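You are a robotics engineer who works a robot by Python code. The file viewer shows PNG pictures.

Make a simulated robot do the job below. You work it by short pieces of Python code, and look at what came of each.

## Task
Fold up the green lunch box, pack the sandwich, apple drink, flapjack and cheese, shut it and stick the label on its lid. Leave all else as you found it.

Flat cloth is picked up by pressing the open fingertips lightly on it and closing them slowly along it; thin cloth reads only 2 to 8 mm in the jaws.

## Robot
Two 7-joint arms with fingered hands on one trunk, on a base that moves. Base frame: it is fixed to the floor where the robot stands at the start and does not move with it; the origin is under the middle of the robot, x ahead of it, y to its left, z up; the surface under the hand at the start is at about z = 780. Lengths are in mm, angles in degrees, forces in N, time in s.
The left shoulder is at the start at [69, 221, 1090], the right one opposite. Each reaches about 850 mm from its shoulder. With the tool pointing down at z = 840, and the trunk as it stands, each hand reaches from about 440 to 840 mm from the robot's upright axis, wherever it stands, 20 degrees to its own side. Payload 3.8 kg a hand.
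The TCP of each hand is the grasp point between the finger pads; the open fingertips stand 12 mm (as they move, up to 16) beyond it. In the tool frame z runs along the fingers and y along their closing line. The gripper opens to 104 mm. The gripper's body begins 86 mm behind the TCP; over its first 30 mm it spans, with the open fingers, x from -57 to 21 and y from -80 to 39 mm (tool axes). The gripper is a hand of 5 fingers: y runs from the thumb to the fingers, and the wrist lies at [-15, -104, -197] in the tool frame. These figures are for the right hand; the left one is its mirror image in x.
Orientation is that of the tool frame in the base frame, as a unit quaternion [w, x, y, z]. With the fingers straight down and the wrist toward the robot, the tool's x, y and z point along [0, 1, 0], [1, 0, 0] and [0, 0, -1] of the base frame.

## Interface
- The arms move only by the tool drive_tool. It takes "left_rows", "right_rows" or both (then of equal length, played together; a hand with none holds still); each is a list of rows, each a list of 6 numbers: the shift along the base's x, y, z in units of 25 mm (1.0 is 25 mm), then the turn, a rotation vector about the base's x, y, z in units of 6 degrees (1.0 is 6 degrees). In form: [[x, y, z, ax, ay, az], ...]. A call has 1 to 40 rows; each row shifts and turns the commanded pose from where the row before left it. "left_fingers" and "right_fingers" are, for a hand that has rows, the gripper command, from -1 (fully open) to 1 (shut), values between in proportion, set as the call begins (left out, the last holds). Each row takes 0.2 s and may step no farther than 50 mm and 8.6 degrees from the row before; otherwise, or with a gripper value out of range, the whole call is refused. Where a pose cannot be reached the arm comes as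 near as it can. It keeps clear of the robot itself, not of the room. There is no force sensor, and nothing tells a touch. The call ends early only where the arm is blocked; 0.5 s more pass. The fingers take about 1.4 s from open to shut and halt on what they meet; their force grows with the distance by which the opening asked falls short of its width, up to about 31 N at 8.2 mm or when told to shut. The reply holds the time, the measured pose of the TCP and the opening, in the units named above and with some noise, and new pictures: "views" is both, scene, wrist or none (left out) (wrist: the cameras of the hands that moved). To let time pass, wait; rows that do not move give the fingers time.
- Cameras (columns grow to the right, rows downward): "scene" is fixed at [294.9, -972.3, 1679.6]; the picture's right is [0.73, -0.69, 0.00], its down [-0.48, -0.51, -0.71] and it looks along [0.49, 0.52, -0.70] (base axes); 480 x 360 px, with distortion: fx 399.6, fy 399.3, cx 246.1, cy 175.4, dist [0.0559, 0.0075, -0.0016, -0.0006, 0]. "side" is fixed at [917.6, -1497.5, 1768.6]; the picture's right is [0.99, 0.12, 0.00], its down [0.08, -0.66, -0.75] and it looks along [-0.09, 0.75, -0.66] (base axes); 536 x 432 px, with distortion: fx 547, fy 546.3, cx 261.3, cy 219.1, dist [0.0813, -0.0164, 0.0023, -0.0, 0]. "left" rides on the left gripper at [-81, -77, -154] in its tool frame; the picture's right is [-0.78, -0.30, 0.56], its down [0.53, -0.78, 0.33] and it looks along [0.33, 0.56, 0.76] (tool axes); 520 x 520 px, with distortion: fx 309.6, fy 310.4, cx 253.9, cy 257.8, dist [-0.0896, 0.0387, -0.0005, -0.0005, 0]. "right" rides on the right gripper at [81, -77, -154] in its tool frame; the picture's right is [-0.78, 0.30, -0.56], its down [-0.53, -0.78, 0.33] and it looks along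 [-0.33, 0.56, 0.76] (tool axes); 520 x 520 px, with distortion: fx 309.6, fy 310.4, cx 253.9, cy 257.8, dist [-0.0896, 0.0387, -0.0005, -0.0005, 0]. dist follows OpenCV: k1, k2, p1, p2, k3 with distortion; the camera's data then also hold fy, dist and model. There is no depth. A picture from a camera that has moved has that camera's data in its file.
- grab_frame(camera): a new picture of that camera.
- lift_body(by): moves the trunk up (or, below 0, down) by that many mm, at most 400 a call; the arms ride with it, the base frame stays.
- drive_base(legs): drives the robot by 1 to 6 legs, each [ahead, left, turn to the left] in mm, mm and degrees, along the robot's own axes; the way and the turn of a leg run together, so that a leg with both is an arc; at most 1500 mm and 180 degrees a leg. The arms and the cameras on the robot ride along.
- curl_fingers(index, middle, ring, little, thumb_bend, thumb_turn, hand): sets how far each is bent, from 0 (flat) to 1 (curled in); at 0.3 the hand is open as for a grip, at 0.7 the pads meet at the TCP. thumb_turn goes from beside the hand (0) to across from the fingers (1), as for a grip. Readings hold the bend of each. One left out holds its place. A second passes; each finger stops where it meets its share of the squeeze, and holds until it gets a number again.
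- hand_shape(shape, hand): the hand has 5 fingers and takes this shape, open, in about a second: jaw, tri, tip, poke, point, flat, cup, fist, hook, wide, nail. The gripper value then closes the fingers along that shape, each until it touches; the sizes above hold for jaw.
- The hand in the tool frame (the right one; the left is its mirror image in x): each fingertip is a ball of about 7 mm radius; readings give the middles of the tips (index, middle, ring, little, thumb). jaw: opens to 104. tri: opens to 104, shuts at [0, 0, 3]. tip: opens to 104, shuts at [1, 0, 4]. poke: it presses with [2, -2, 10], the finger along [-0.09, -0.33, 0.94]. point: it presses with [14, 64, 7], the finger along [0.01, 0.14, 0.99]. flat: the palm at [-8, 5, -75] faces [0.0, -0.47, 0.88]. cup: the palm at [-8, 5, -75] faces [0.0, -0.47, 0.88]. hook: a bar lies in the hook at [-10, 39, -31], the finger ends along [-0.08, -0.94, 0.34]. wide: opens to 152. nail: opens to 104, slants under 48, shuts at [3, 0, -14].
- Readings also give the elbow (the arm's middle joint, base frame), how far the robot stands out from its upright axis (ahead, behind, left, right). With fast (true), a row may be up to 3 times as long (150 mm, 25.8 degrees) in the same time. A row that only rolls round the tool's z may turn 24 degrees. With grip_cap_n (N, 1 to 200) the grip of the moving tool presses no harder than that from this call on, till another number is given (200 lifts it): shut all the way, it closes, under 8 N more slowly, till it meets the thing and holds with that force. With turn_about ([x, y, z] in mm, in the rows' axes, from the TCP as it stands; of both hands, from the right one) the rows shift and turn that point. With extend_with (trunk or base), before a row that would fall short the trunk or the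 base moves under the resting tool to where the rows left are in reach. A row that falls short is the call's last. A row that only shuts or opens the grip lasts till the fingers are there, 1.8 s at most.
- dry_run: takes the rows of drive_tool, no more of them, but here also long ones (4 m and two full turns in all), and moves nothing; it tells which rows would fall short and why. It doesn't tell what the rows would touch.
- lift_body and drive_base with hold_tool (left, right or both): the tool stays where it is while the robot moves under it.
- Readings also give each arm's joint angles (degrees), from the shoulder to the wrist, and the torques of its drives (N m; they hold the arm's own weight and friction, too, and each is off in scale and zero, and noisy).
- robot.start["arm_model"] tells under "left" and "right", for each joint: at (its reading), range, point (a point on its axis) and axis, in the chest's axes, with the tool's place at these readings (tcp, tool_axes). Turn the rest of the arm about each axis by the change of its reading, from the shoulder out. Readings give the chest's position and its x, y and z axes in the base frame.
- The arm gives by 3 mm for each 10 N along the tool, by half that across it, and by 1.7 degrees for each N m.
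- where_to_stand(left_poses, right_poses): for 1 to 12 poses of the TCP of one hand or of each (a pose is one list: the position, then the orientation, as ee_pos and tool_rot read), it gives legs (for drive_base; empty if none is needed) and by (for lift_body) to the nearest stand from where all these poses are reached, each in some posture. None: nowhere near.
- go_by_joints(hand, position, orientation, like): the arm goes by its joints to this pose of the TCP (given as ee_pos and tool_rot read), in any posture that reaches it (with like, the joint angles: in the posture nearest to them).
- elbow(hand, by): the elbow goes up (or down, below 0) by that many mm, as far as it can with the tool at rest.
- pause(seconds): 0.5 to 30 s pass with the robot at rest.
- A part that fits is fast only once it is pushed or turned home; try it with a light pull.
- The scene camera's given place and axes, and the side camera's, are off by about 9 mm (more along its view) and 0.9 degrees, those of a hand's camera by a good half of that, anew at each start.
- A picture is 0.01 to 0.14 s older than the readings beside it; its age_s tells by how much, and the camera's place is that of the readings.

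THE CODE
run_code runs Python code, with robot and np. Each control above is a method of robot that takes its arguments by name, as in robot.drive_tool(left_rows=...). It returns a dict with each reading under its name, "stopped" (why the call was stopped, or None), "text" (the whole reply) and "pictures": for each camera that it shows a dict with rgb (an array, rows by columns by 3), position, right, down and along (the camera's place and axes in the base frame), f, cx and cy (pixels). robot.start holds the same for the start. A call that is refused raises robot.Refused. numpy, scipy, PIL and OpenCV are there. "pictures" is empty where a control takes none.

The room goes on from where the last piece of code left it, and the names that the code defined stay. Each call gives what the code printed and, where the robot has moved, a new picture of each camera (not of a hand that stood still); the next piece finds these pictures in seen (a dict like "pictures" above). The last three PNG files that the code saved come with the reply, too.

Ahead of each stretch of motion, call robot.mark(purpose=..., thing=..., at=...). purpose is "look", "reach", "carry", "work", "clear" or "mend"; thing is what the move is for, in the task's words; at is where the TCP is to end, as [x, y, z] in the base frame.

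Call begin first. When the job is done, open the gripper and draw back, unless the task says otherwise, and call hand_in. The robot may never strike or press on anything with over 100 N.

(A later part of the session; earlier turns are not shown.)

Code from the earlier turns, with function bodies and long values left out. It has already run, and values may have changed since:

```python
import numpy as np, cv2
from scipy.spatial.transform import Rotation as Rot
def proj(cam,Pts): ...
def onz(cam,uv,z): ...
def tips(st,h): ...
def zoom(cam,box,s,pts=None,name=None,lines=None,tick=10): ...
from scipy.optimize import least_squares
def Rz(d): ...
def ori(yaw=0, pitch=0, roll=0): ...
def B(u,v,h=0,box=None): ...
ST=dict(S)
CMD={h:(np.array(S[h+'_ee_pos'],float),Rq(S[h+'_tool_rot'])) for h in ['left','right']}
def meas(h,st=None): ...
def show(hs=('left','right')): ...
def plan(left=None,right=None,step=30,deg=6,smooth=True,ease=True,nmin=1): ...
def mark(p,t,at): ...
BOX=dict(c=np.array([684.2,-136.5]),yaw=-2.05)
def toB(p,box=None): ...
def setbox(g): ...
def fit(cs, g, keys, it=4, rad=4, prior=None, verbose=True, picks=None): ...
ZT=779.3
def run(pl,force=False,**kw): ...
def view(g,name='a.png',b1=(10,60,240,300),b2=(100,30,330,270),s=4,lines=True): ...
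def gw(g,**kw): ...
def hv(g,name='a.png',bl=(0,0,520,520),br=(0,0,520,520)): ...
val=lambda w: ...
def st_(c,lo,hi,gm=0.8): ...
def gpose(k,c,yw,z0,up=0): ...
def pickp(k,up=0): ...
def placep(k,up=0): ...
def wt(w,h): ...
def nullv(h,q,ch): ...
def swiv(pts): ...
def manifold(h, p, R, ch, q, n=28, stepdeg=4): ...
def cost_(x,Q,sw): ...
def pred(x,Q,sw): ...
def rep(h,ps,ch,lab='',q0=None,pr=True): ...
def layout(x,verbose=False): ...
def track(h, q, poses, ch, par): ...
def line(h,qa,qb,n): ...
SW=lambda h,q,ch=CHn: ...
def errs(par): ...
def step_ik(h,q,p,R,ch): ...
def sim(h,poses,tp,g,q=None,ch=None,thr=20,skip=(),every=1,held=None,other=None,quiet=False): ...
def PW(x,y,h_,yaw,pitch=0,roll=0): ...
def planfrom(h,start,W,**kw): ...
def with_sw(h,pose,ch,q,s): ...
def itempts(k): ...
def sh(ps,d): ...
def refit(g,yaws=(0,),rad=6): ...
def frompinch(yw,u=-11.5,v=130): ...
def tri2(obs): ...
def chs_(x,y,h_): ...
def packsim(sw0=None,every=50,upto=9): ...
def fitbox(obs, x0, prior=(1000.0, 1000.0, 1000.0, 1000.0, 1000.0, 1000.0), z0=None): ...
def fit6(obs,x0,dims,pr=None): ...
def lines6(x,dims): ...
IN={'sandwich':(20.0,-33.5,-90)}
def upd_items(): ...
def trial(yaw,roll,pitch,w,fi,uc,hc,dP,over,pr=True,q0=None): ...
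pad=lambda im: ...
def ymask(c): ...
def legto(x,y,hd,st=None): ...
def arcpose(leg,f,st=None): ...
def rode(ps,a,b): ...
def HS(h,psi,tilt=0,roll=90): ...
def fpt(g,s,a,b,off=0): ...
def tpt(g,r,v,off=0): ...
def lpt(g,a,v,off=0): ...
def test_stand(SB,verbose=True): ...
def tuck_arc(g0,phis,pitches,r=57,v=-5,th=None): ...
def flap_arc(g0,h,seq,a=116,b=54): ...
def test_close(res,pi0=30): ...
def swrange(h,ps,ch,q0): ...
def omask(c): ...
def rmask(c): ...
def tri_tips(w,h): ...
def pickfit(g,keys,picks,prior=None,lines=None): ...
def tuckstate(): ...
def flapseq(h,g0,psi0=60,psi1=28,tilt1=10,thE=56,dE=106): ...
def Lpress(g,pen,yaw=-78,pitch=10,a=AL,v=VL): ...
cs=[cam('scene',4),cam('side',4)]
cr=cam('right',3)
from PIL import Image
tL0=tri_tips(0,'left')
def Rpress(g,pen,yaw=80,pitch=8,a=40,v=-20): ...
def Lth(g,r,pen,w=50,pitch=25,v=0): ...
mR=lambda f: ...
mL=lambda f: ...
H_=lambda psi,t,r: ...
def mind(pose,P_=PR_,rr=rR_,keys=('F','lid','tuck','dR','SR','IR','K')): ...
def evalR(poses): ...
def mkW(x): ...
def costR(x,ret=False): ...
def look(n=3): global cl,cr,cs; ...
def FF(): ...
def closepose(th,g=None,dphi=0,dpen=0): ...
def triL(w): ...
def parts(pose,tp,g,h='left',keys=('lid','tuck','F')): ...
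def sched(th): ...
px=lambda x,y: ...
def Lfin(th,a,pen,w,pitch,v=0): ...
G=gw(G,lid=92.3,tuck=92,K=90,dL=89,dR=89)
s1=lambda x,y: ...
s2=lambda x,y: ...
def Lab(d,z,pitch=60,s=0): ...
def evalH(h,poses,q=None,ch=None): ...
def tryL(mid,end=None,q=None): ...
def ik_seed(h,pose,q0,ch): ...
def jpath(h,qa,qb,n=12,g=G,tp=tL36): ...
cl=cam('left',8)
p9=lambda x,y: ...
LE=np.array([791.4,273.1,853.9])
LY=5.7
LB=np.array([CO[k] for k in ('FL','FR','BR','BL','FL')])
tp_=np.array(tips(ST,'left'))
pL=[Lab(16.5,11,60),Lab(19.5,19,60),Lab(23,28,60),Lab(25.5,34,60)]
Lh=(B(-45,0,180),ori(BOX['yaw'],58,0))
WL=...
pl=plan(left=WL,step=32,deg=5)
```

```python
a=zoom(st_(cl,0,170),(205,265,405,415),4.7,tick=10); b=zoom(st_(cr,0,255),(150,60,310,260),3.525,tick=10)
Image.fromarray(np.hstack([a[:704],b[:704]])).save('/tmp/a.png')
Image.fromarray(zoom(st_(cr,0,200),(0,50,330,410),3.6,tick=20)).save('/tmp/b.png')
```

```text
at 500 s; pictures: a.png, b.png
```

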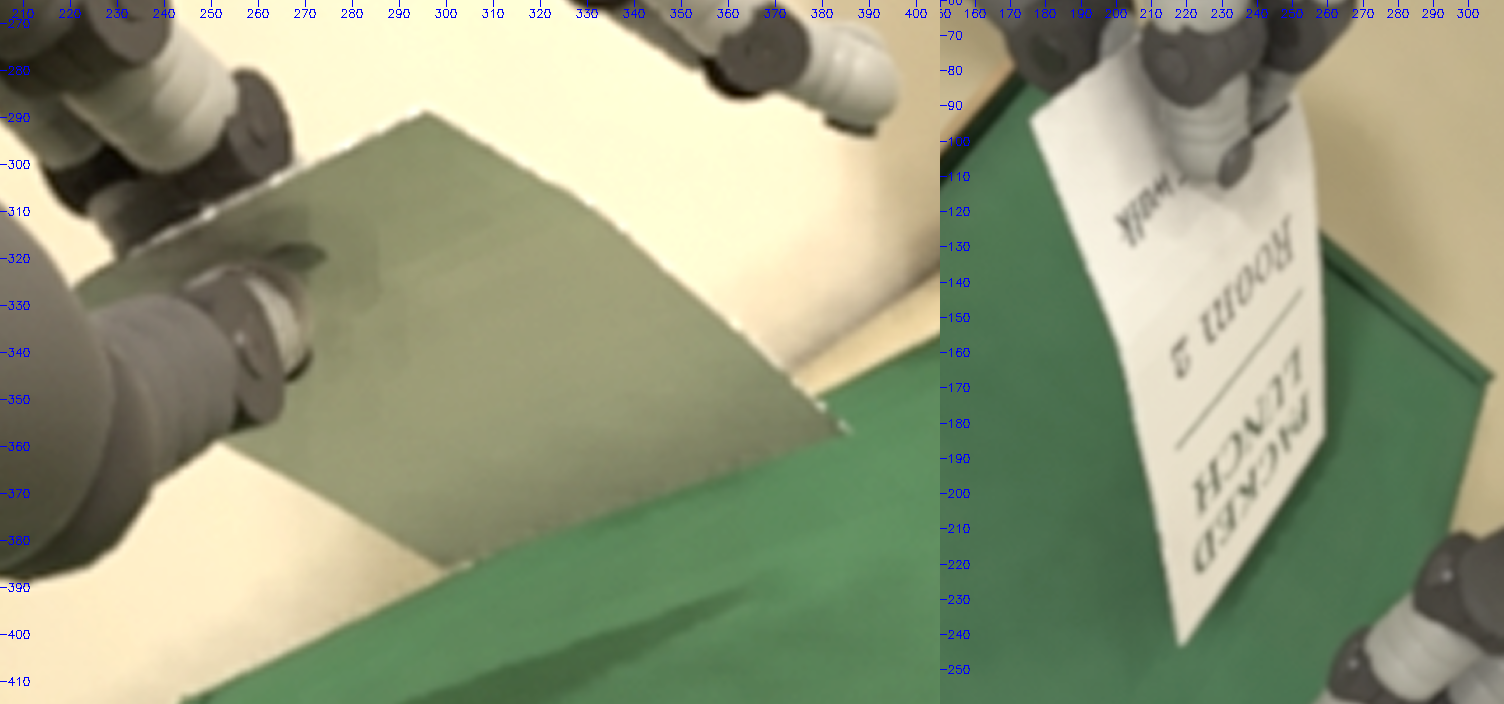

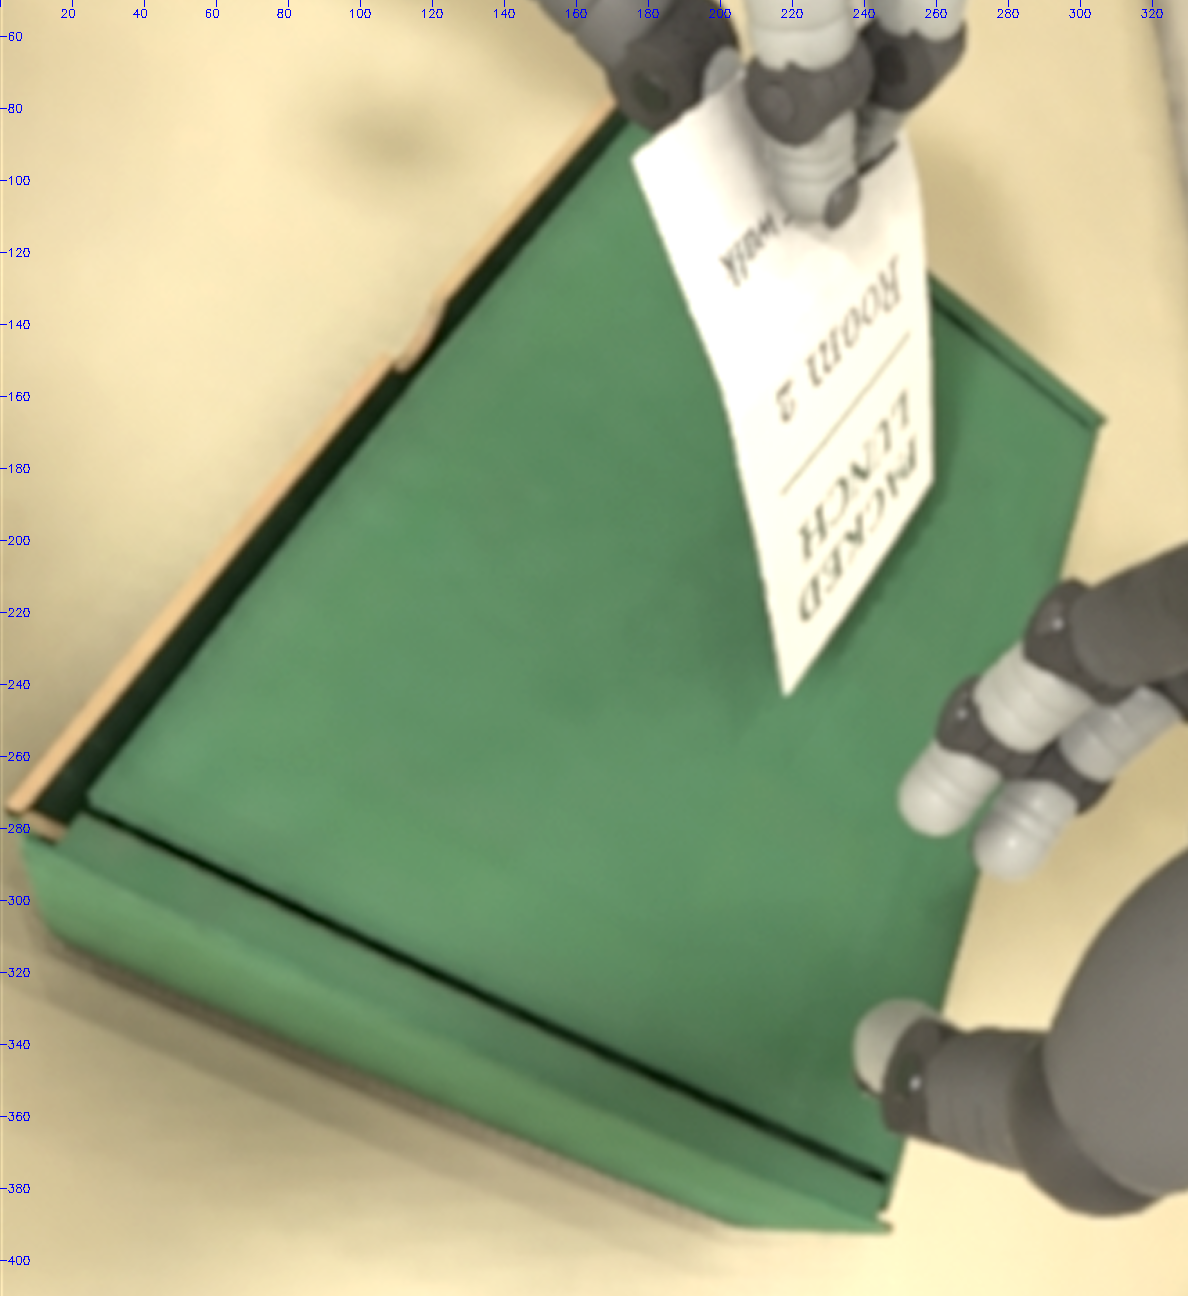

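```python
pa=lambda x,y:(205+x/4.7,265+y/4.7); pb=lambda x,y:(x/3.6,50+y/3.6); ps_=lambda x,y:(150+x/6.5,100+y/6.5)
pk=[(cr,'lid',(332.5,-123),pb(86,800)),(cr,'lid',(166.5,-123),pb(888,1176)),(cr,'K',(166.5,131),pb(1106,420)),(cr,'F',(-164,-131),pb(14,803)),(cr,'F',(-164,-11),pb(390,360)),(cr,'F',(-164,11),pb(443,298)),(cr,'base',(88,-131),pb(737,1224))]
gR=pickfit(G,['x','y','z','yaw','lid','F','K'],pk,prior={'z':1.5,'F':1,'K':1,'lid':1})
gS=fit(cs,G,['x','y','yaw'],rad=3)
gLc=fit([cl],G,['x','y','z'],rad=6,prior={'x':3,'y':3,'z':2})
LC={}
for nm,ob in (('FR',[(cl,pa(427,111)),(cr,pb(631,157)),(cs[0],ps_(342,360))]),('BR',[(cl,pa(851,433)),(cr,pb(786,697)),(cs[0],ps_(526,466))]),('BL',[(cl,pa(447,569)),(cr,pb(935,483))]),('knee',[(cl,pa(565,190)),(cr,pb(722,385))])):
    LC[nm],rs=tri2(ob); print(nm,np.round(toB(LC[nm]),1),rs)
print('width',np.linalg.norm(LC['BR']-LC['BL']),'side',np.linalg.norm(LC['BR']-LC['FR']))
print('tips',np.round([toB(p) for p in tips(ST,'left')],1)[[0,1,4]].tolist())
```

```text
{'x': 816.8, 'y': -317.7, 'z': 782.6, 'yaw': -22.1, 'lid': 90.3, 'F': 88.6, 'K': 92.3} res [ 2.1  0.8 -0.6  0.1 -0.6  0.1 -1.8  1.5  1.3 -1.4  0.8 -0.2 -1.9 -1.7]
346 edge pts, med 0.48 {'x': 817.0, 'y': -321.8, 'yaw': -21.8}
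74 edge pts, med 0.0 {'x': 810.4, 'y': -319.1, 'z': 784.3}
FR [-62.4 -36.  185.5] [-1.2 -0.4 -0.7  1.1  0.1 -0.6]
BR [ 13.1 -42.8 102.7] [-0.5 -0.  -0.5  0.6 -0.1 -0.6]
BL [-413.9  183.5    0.7] [-10300.1 -10386.1 -10259.7 -10184.2]
knee [-413.9  183.5    0.7] [-10325.2 -10305.4 -10200.6 -10156.9]
width 493.9947108932177 side 112.30829132047928
tips [[-41.1, -8.2, 181.0], [-40.9, 8.9, 182.7], [-48.2, 0.5, 172.4]]
at 500 s; pictures: none, as the robot has not moved
```

```python
def tri3(obs,x0):
    f=lambda p:np.concatenate([proj(c,np.array([p]))[0]-px for c,px in obs]); s=least_squares(f,x0); return s.x,np.round(s.fun,1)
for nm,ob in (('BL',[(cl,pa(447,569)),(cr,pb(935,483))]),('knee',[(cl,pa(565,190)),(cr,pb(722,385))])):
    LC[nm],rs=tri3(ob,B(0,0,120)); print(nm,np.round(toB(LC[nm]),1),rs)
print('width',np.linalg.norm(LC['BR']-LC['BL']))
wv=(LC['BL']-LC['BR'])@Rz(BOX['yaw']); print(wv/np.linalg.norm(wv), 'yaw err',np.degrees(np.arctan2(-wv[0],wv[1])),'roll',np.degrees(np.arcsin(wv[2]/np.linalg.norm(wv))))
```

```text
BL [ 25.5  31.7 107.1] [-1.2 -0.3 -0.7  1.1]
knee [-34.7 -38.4 164.7] [ 1.8  0.4  1.1 -1.6]
width 75.63546713653304
[0.2 1.  0.1] yaw err -9.392268709743714 roll 3.2747886447841106
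at 500 s; pictures: none, as the robot has not moved
```

```python
wv=(LC['BL']-LC['BR']); wv/=np.linalg.norm(wv)
G=gw(G,x=817,y=-320.5,yaw=-21.9); setbox(G); upd_items(); du=Rz(BOX['yaw'])@[1,0,0]; dv=Rz(BOX['yaw'])@[0,1,0]
ax=np.cross(wv,dv); dR=Rot.from_rotvec(ax/np.linalg.norm(ax)*np.arcsin(np.linalg.norm(ax))).as_matrix()
RL=dR@CMD['left'][1]; pm=meas('left')[0]; far=dR@((LC['BL']+LC['BR'])/2-pm); print('far rel',np.round(far@Rz(BOX['yaw']),1))
fr=far@Rz(BOX['yaw']); UF=56; VC=-18
def Lay(X,H,dp=0): return (B(UF-X,VC-fr[1],80+H),Rot.from_rotvec(-dv*np.radians(dp)).as_matrix()@RL)
H0=-fr[2]
WL=[Lay(fr[0]+9,H0+13),Lay(fr[0]+0.5,H0+2),Lay(fr[0]+5,H0-6),Lay(77.5,59),Lay(86,44,-1),Lay(91.5,31,-2),Lay(94.5,23,-3)]
pl=plan(left=WL,step=10,deg=3); print(len(pl['left']))
q=sim('left',pl['left'],np.array(ST['left_fingertips']),G,thr=25,every=5,skip=('label',)+tuple(IN),other=('right',CMD['right'],tri_tips(30,'right')))
```

```text
far rel [ 65.3  -0.2 -75.9]
12
0 [778, -312, 959] m32(j2) d413 sw23 elb [413, 51, 883] 
5 [798, -332, 930] m23(j2) d462 sw17 elb [410, 4, 882] 
9 [780, -325, 896] m25(j2) d460 sw16 elb [394, 16, 875] F/th4:20 lid/th6:19 tuck/th5:21
10 [776, -323, 887] m25(j2) d461 sw16 elb [391, 18, 874] F/th4:11 lid/th6:11 tuck/th5:12
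11 [775, -323, 882] m26(j2) d461 sw16 elb [389, 19, 874] F/th4:7 lid/th6:7 tuck/th5:8
at 500 s; pictures: none, as the robot has not moved
```

```python
pl=plan(left=WL,step=8,deg=3)
mark('carry','label',WL[-1][0])
r=run(pl)
show(); FF(); look(4)
TG=[B(u,v,80.5-(88-u)*0.02) for u,v in ((56,20),(56,-56),(-60,-56),(-60,20),(56,20))]
a=zoom(st_(cl,0,170),(170,220,470,440),3.2,tick=20,lines=[TG]); b=zoom(st_(cr,0,255),(60,90,320,330),704/240,tick=20,lines=[TG])
Image.fromarray(np.hstack([a[:703],b[:703]])).save('/tmp/a.png')
Image.fromarray(zoom(cs[0],(170,120,280,220),8,lines=[TG])).save('/tmp/b.png')
```

```text
left tcp [ 772.9 -322.7  881.7] err [-1.7 -0.1 -0.6] rot err [ 0.  -0.2 -0.2] w 0.0 tri bend [0.7, 0.71, 1.0, 1.0, 0.69, 1.0] 
   q [22.0, 3.4, -55.0, 96.0, -68.3, -47.6, 79.2] tq [9.53, -6.96, 1.77, 7.51, -0.71, 0.24, 0.02] elb [389.6, 20.1, 870.9]
right tcp [ 821.4 -428.4  926.6] err [ 1.9 -2.3 -2.7] rot err [ 0.4 -0.4 -0.4] w 30.2 tri bend [0.58, 0.59, 0.95, 0.96, 0.58, 1.0] 
   q [67.6, 43.0, -46.5, 75.4, -89.7, 78.2, 132.3] tq [16.86, 2.15, 7.63, 3.09, 0.55, -0.56, 0.04] elb [476.5, -604.5, 1055.8]
FL(u,v,h) [ 0.3 -0.3  0.1] FR [-0.   0.1 -0.5]
at 504 s; pictures: scene, left, side, a.png, b.png
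```

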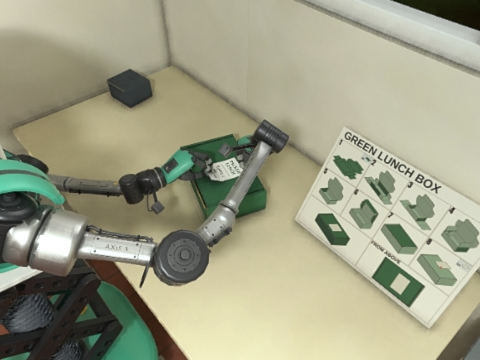

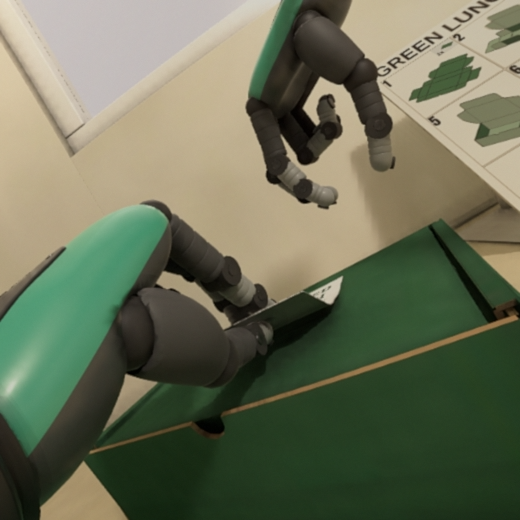

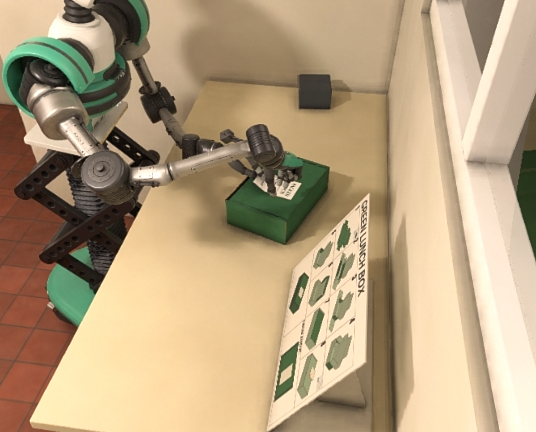

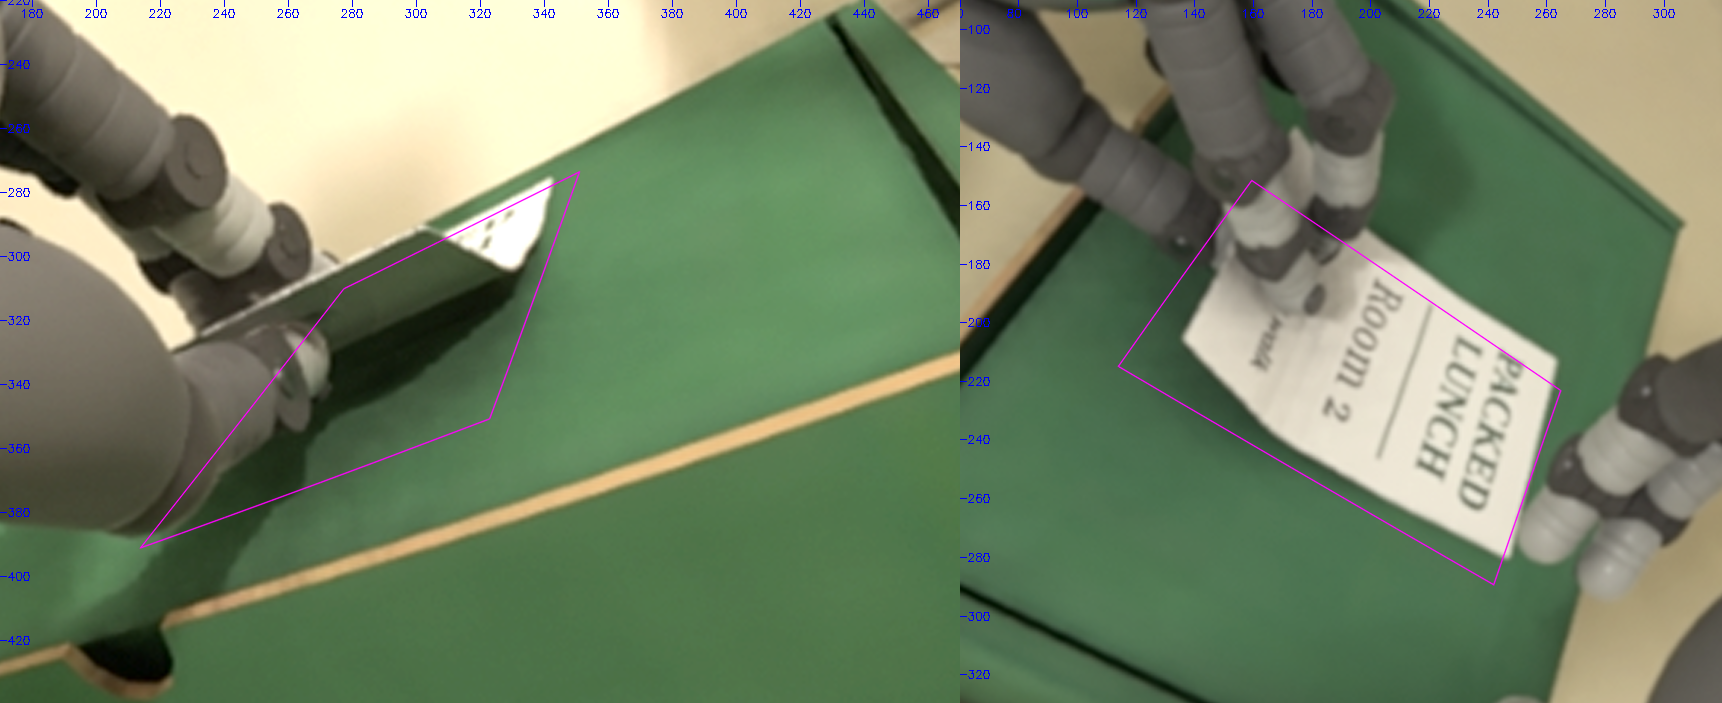

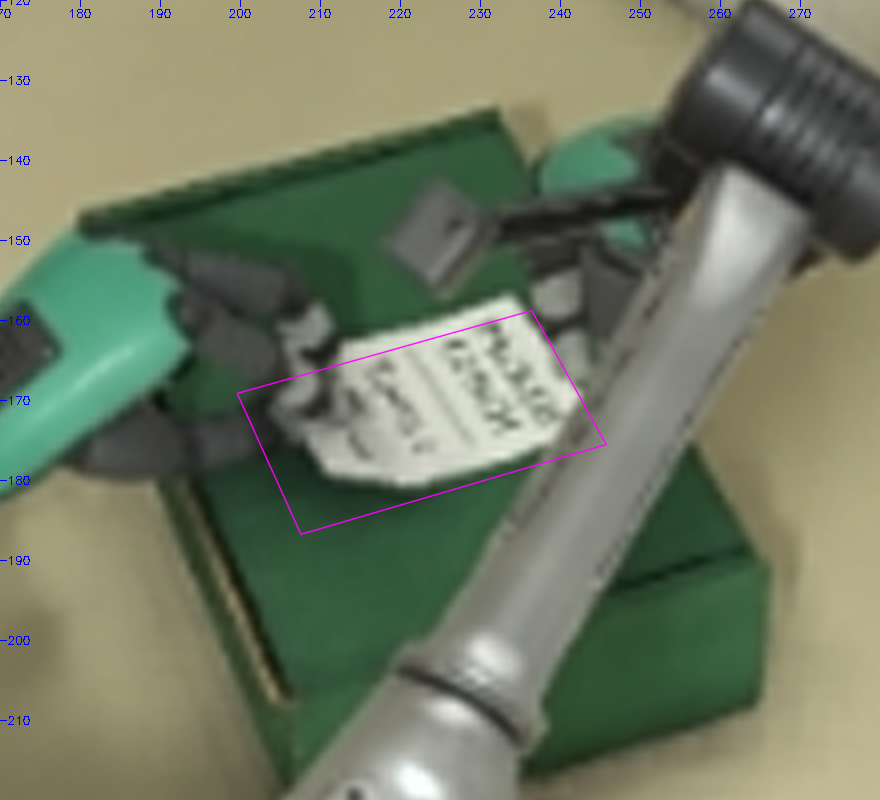

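```python
pr=lambda x,y:(60+(x-960)/(704/240),90+y/(704/240))
print('far corners',np.round(toB(onz(cr,pr(1558,358),ZT+81)[0]),1),np.round(toB(onz(cr,pr(1509,559),ZT+81)[0]),1))
RD=ori(BOX['yaw']+90,0,0); VD=-11
def Dab(u,dz): return (B(u-2,VD+1,93.8-(40-u)*0.035+dz),RD)
def hop(u0,u1,p=-10): return [Dab(u0,6),Dab(u0+0.3*(u1-u0),11),Dab(u0+0.9*(u1-u0),9),Dab(u1,0),Dab(u1,p),Dab(u1,p)]
pR=planfrom('right',CMD['right'],[(B(38,-35,122),RD),Dab(40,10)],step=18)+[Dab(40,1),Dab(40,-10),Dab(40,-10)]+hop(40,13)
q=sim('right',pR,tri_tips(30,'right'),G,thr=25,every=30,skip=('label','lid','K','dR','dL','eKR','IR','SR','tuck')+tuple(IN),other=('left',meas('left'),np.array(ST['left_fingertips'])))
mark('work','label',pR[-1][0])
r=run({'right':pR},grip_cap_n=200)
show(); FF(); look(4); print(np.round([toB(p) for p in tips(ST,'right')],1)[[0,1,4]].tolist(), np.round([toB(p) for p in tips(ST,'left')],1)[[0,1,4]].tolist())
a=zoom(st_(cl,0,170),(170,220,470,440),3.2,tick=20); b=zoom(st_(cr,0,255),(40,150,340,420),704/270,tick=20)
Image.fromarray(np.hstack([a[:703],b[:703]])).save('/tmp/a.png')
```

```text
far corners [50.8 30.2 81. ] [ 57.6 -46.7  81. ]
0 [822, -418, 927] m36(j6) d529 sw60 elb [482, -599, 1057] 
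14 [823, -334, 862] m35(j7) d530 sw59 elb [496, -562, 1028]  other idx0/mid5:22
15 [823, -334, 862] m35(j7) d530 sw59 elb [496, -562, 1028]  other idx0/mid5:22
left tcp [ 773.4 -322.8  879.3] err [-1.2 -0.2 -3. ] rot err [-0.1 -0.1 -0.2] w 0.0 tri bend [0.7, 0.71, 1.0, 1.0, 0.69, 1.0] 
   q [22.1, 3.3, -55.0, 95.7, -68.2, -47.5, 79.4] tq [10.76, -6.98, 1.86, 9.15, -1.36, 0.33, -0.02] elb [390.4, 17.5, 872.2]
right tcp [ 825.9 -335.3  871.6] err [ 2.4 -1.4  9.4] rot err [ 0.  -0.5 -0.7] w 31.1 tri bend [0.58, 0.59, 0.95, 0.96, 0.58, 1.0] 
   q [64.5, 33.0, -50.4, 74.9, -97.6, 71.6, 137.1] tq [6.79, 0.39, 0.72, 0.18, -0.71, 0.03, -0.17] elb [499.1, -559.7, 1026.5]
FL(u,v,h) [-2.7  0.5  3.6] FR [  1.4   3.8 -20.2]
[[5.0, 11.8, 88.6], [22.8, 11.9, 87.8], [12.4, -34.2, 89.1]] [[-33.8, -26.7, 100.2], [-36.3, -8.3, 101.1], [-41.8, -18.7, 92.3]]
at 507 s; pictures: scene, right, side, a.png
```

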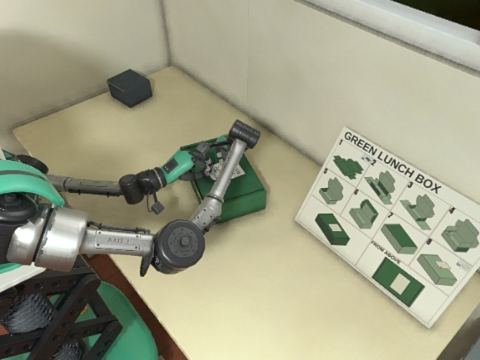

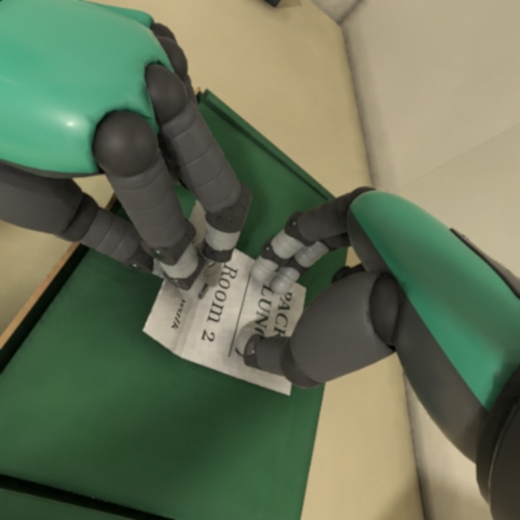

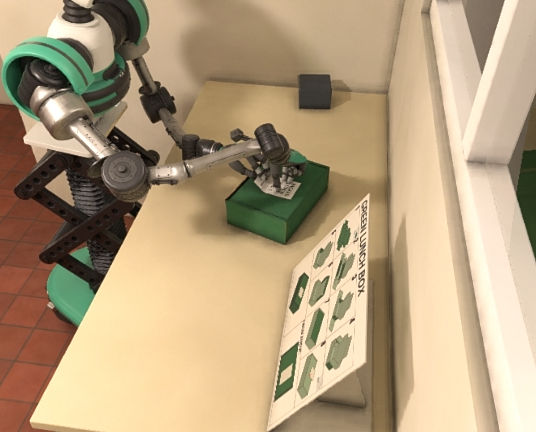

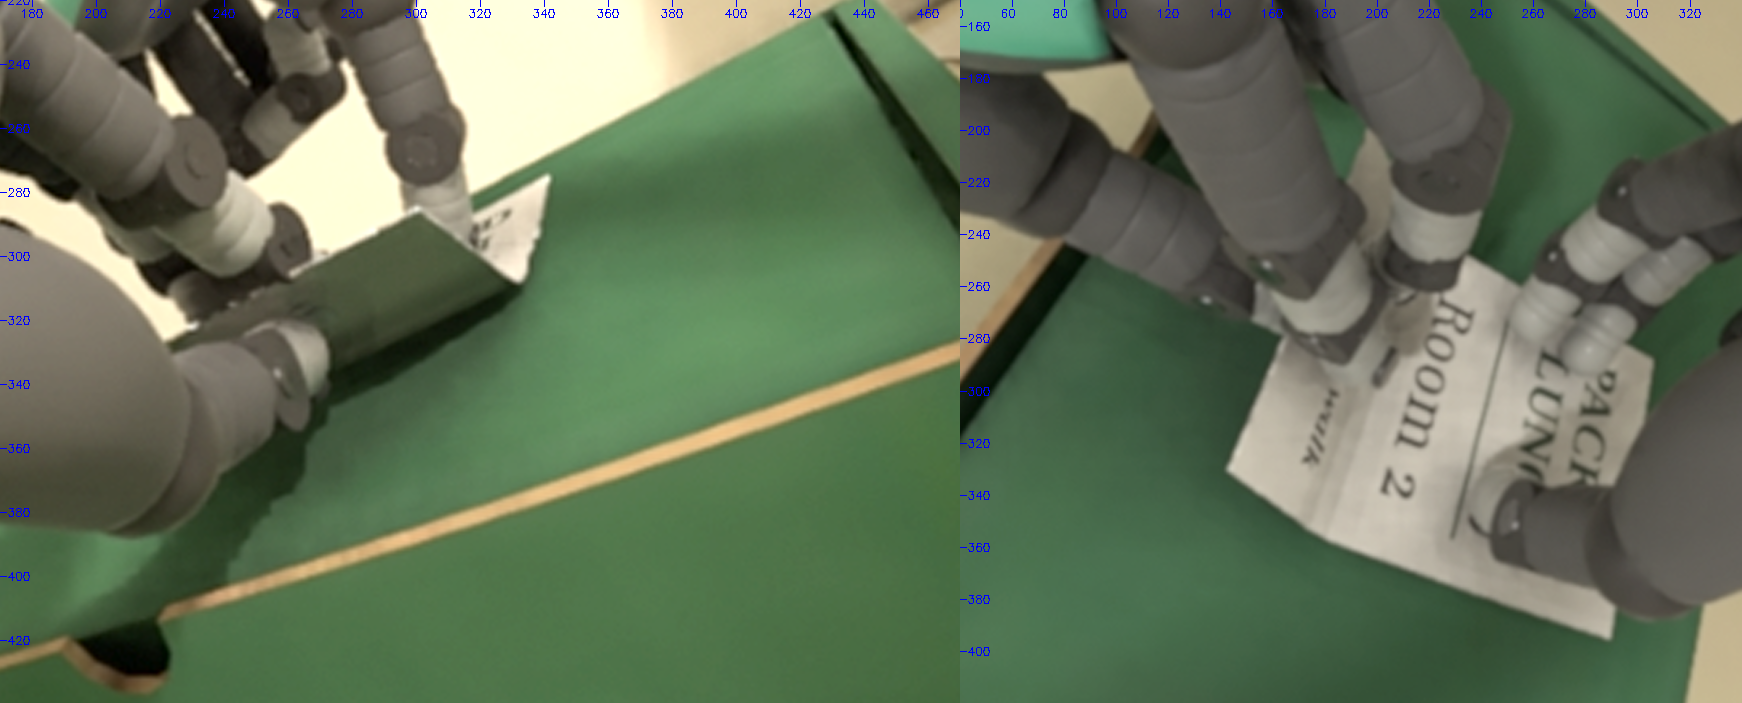

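```python
L0=CMD['left']; mv=lambda u,v,h:sh(L0,du*u+dv*v+[0,0,h])
pL=[mv(0,0,2),mv(-3,0,5),mv(-10,0,6),mv(-22,0,7),mv(-38,2,9),mv(-56,6,14),mv(-70,12,22)]
tp24=tri_tips(24,'left')
q=sim('left',pL[1:],tp24,G,thr=8,every=30,skip=('label',)+tuple(IN))
mark('clear','label',pL[-1][0])
r=run({'left':pL},left_fingers=val(24))
show(); FF(); look(4)
a=zoom(st_(cl,0,170),(170,200,470,420),3.2,tick=20); b=zoom(st_(cr,0,255),(40,150,340,420),704/270,tick=20)
Image.fromarray(np.hstack([a[:703],b[:703]])).save('/tmp/a.png')
```

```text
0 [772, -322, 887] m26(j2) d457 sw16 elb [387, 19, 874] F/th5:4 lid/th7:4 tuck/th6:5
1 [765, -319, 888] m27(j2) d451 sw16 elb [383, 23, 872] F/th6:5 lid/th7:6 tuck/th6:7
2 [754, -314, 889] m28(j2) d441 sw15 elb [375, 29, 870] F/th6:3 lid/th7:7 tuck/th7:7
3 [740, -307, 891] m29(j2) d427 sw15 elb [366, 39, 868] F/th7:6
5 [714, -285, 904] m31(j4) d393 sw14 elb [348, 61, 865] 
left tcp [ 713.6 -285.3  904.1] err [-0.6  0.1 -0.2] rot err [-0.1 -0.2 -0.2] w 24.0 tri bend [0.61, 0.61, 0.95, 0.96, 0.6, 1.0] 
   q [13.5, 10.8, -55.9, 112.8, -67.1, -50.9, 72.7] tq [7.2, -4.83, 1.53, 7.11, -0.72, 0.51, -0.01] elb [348.2, 59.2, 865.9]
right tcp [ 824.  -332.4  873.2] err [ 0.5  1.5 11. ] rot err [ 0.6 -0.6 -0.7] w 29.1 tri bend [0.58, 0.59, 0.95, 0.96, 0.6, 1.0] 
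   q [64.1, 33.1, -50.3, 75.3, -97.4, 71.1, 137.3] tq [7.68, 4.6, 1.9, -1.3, -2.1, 0.3, -0.49] elb [495.2, -560.0, 1024.8]
FL(u,v,h) [ 1.4 -0.5 -0.4] FR [  6.   -2.3 -19.5]
at 510 s; pictures: scene, right, left, side, a.png
```

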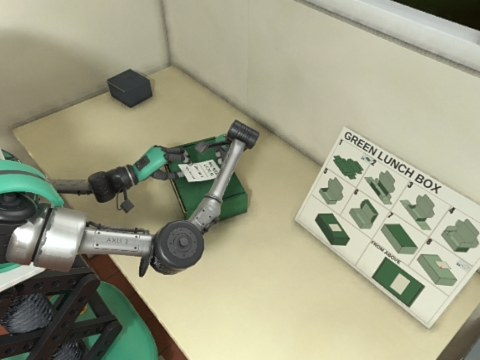

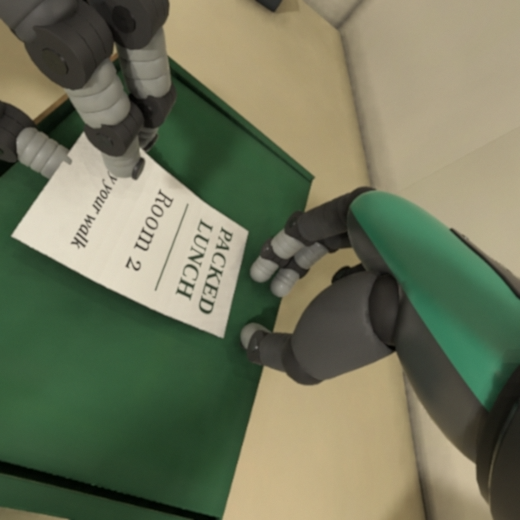

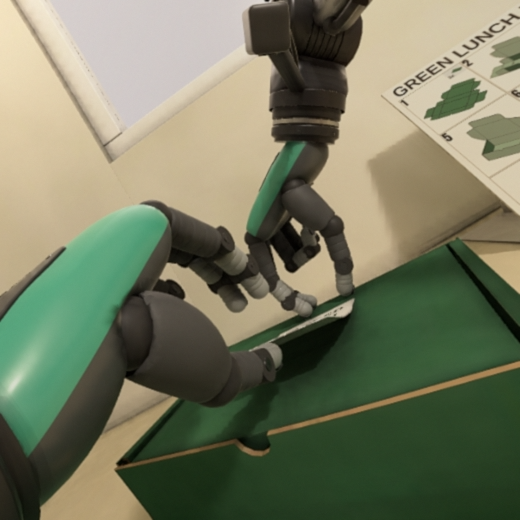

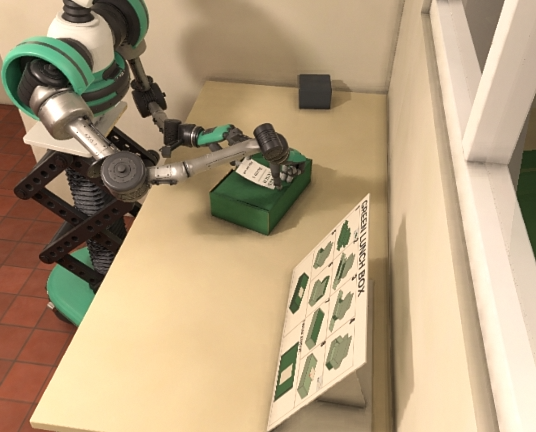

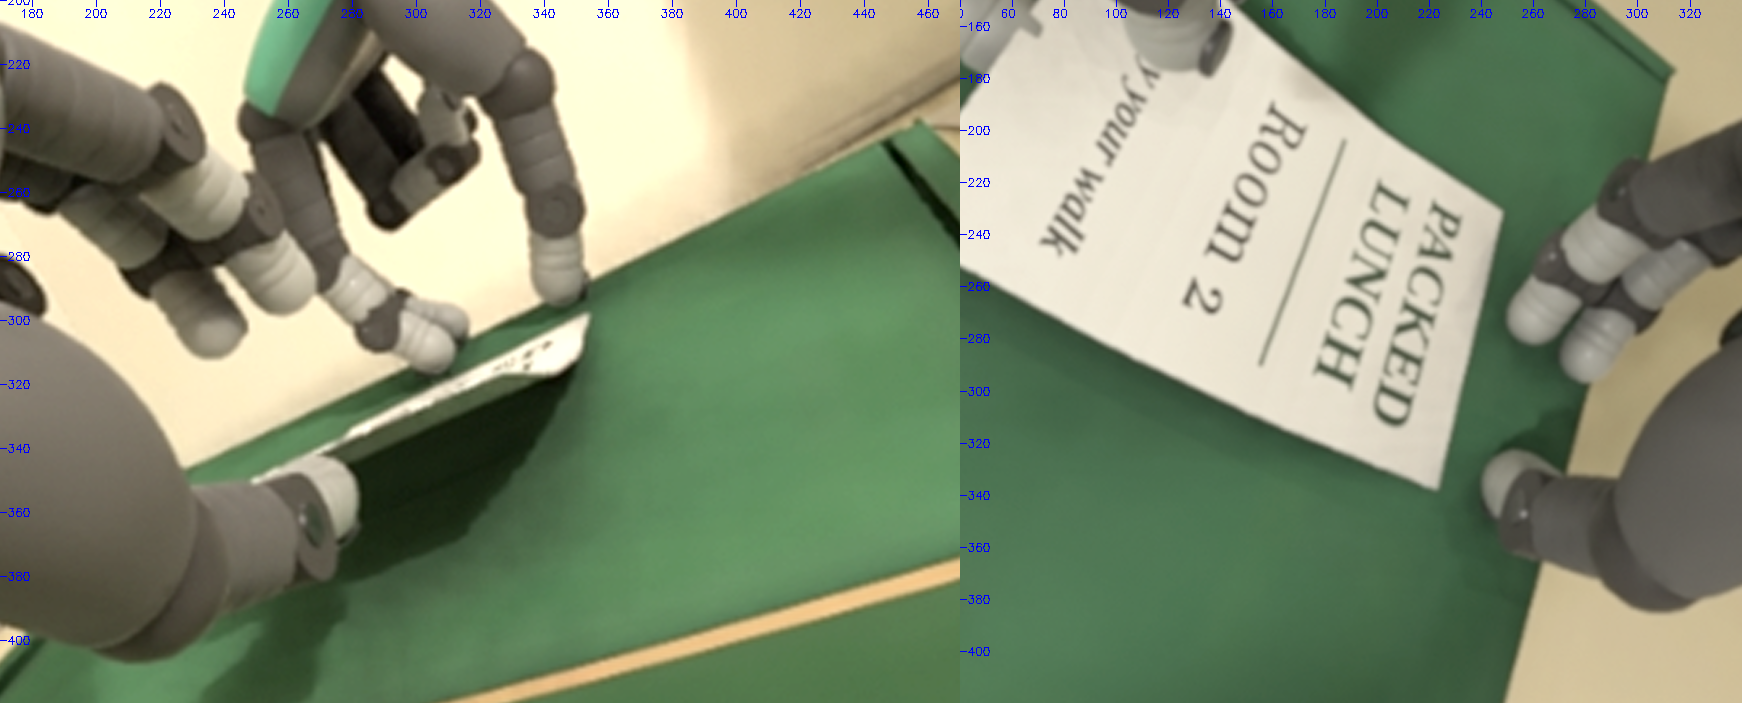

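```python
look(8)
Image.fromarray(zoom(st_(cr,0,255),(0,60,280,360),4.5,tick=20)).save('/tmp/a.png')
Image.fromarray(zoom(st_(cl,0,150),(215,270,385,400),9,tick=10)).save('/tmp/b.png')
gS=fit(cs,gw(G,x=G['x']-55*du[0],y=G['y']-55*du[1]),['x','y','yaw'],rad=6); gS=fit(cs,gS,['x','y','yaw'],rad=3)
view(gS,'/tmp/c.png',b1=(140,115,270,235),b2=(195,125,325,245),s=7)
print(np.round(ST['left_fingertips'],1).tolist())
```

```text
287 edge pts, med 0.49 {'x': 766.7, 'y': -294.5, 'yaw': -21.4}
277 edge pts, med 0.5 {'x': 766.7, 'y': -294.5, 'yaw': -21.3}
[[-9.1, 18.9, 3.9], [8.8, 19.1, 5.0], [24.5, -6.8, -56.2], [35.7, -7.6, -61.5], [-0.8, -23.5, 3.5]]
at 510 s; pictures: a.png, b.png, c.png
```

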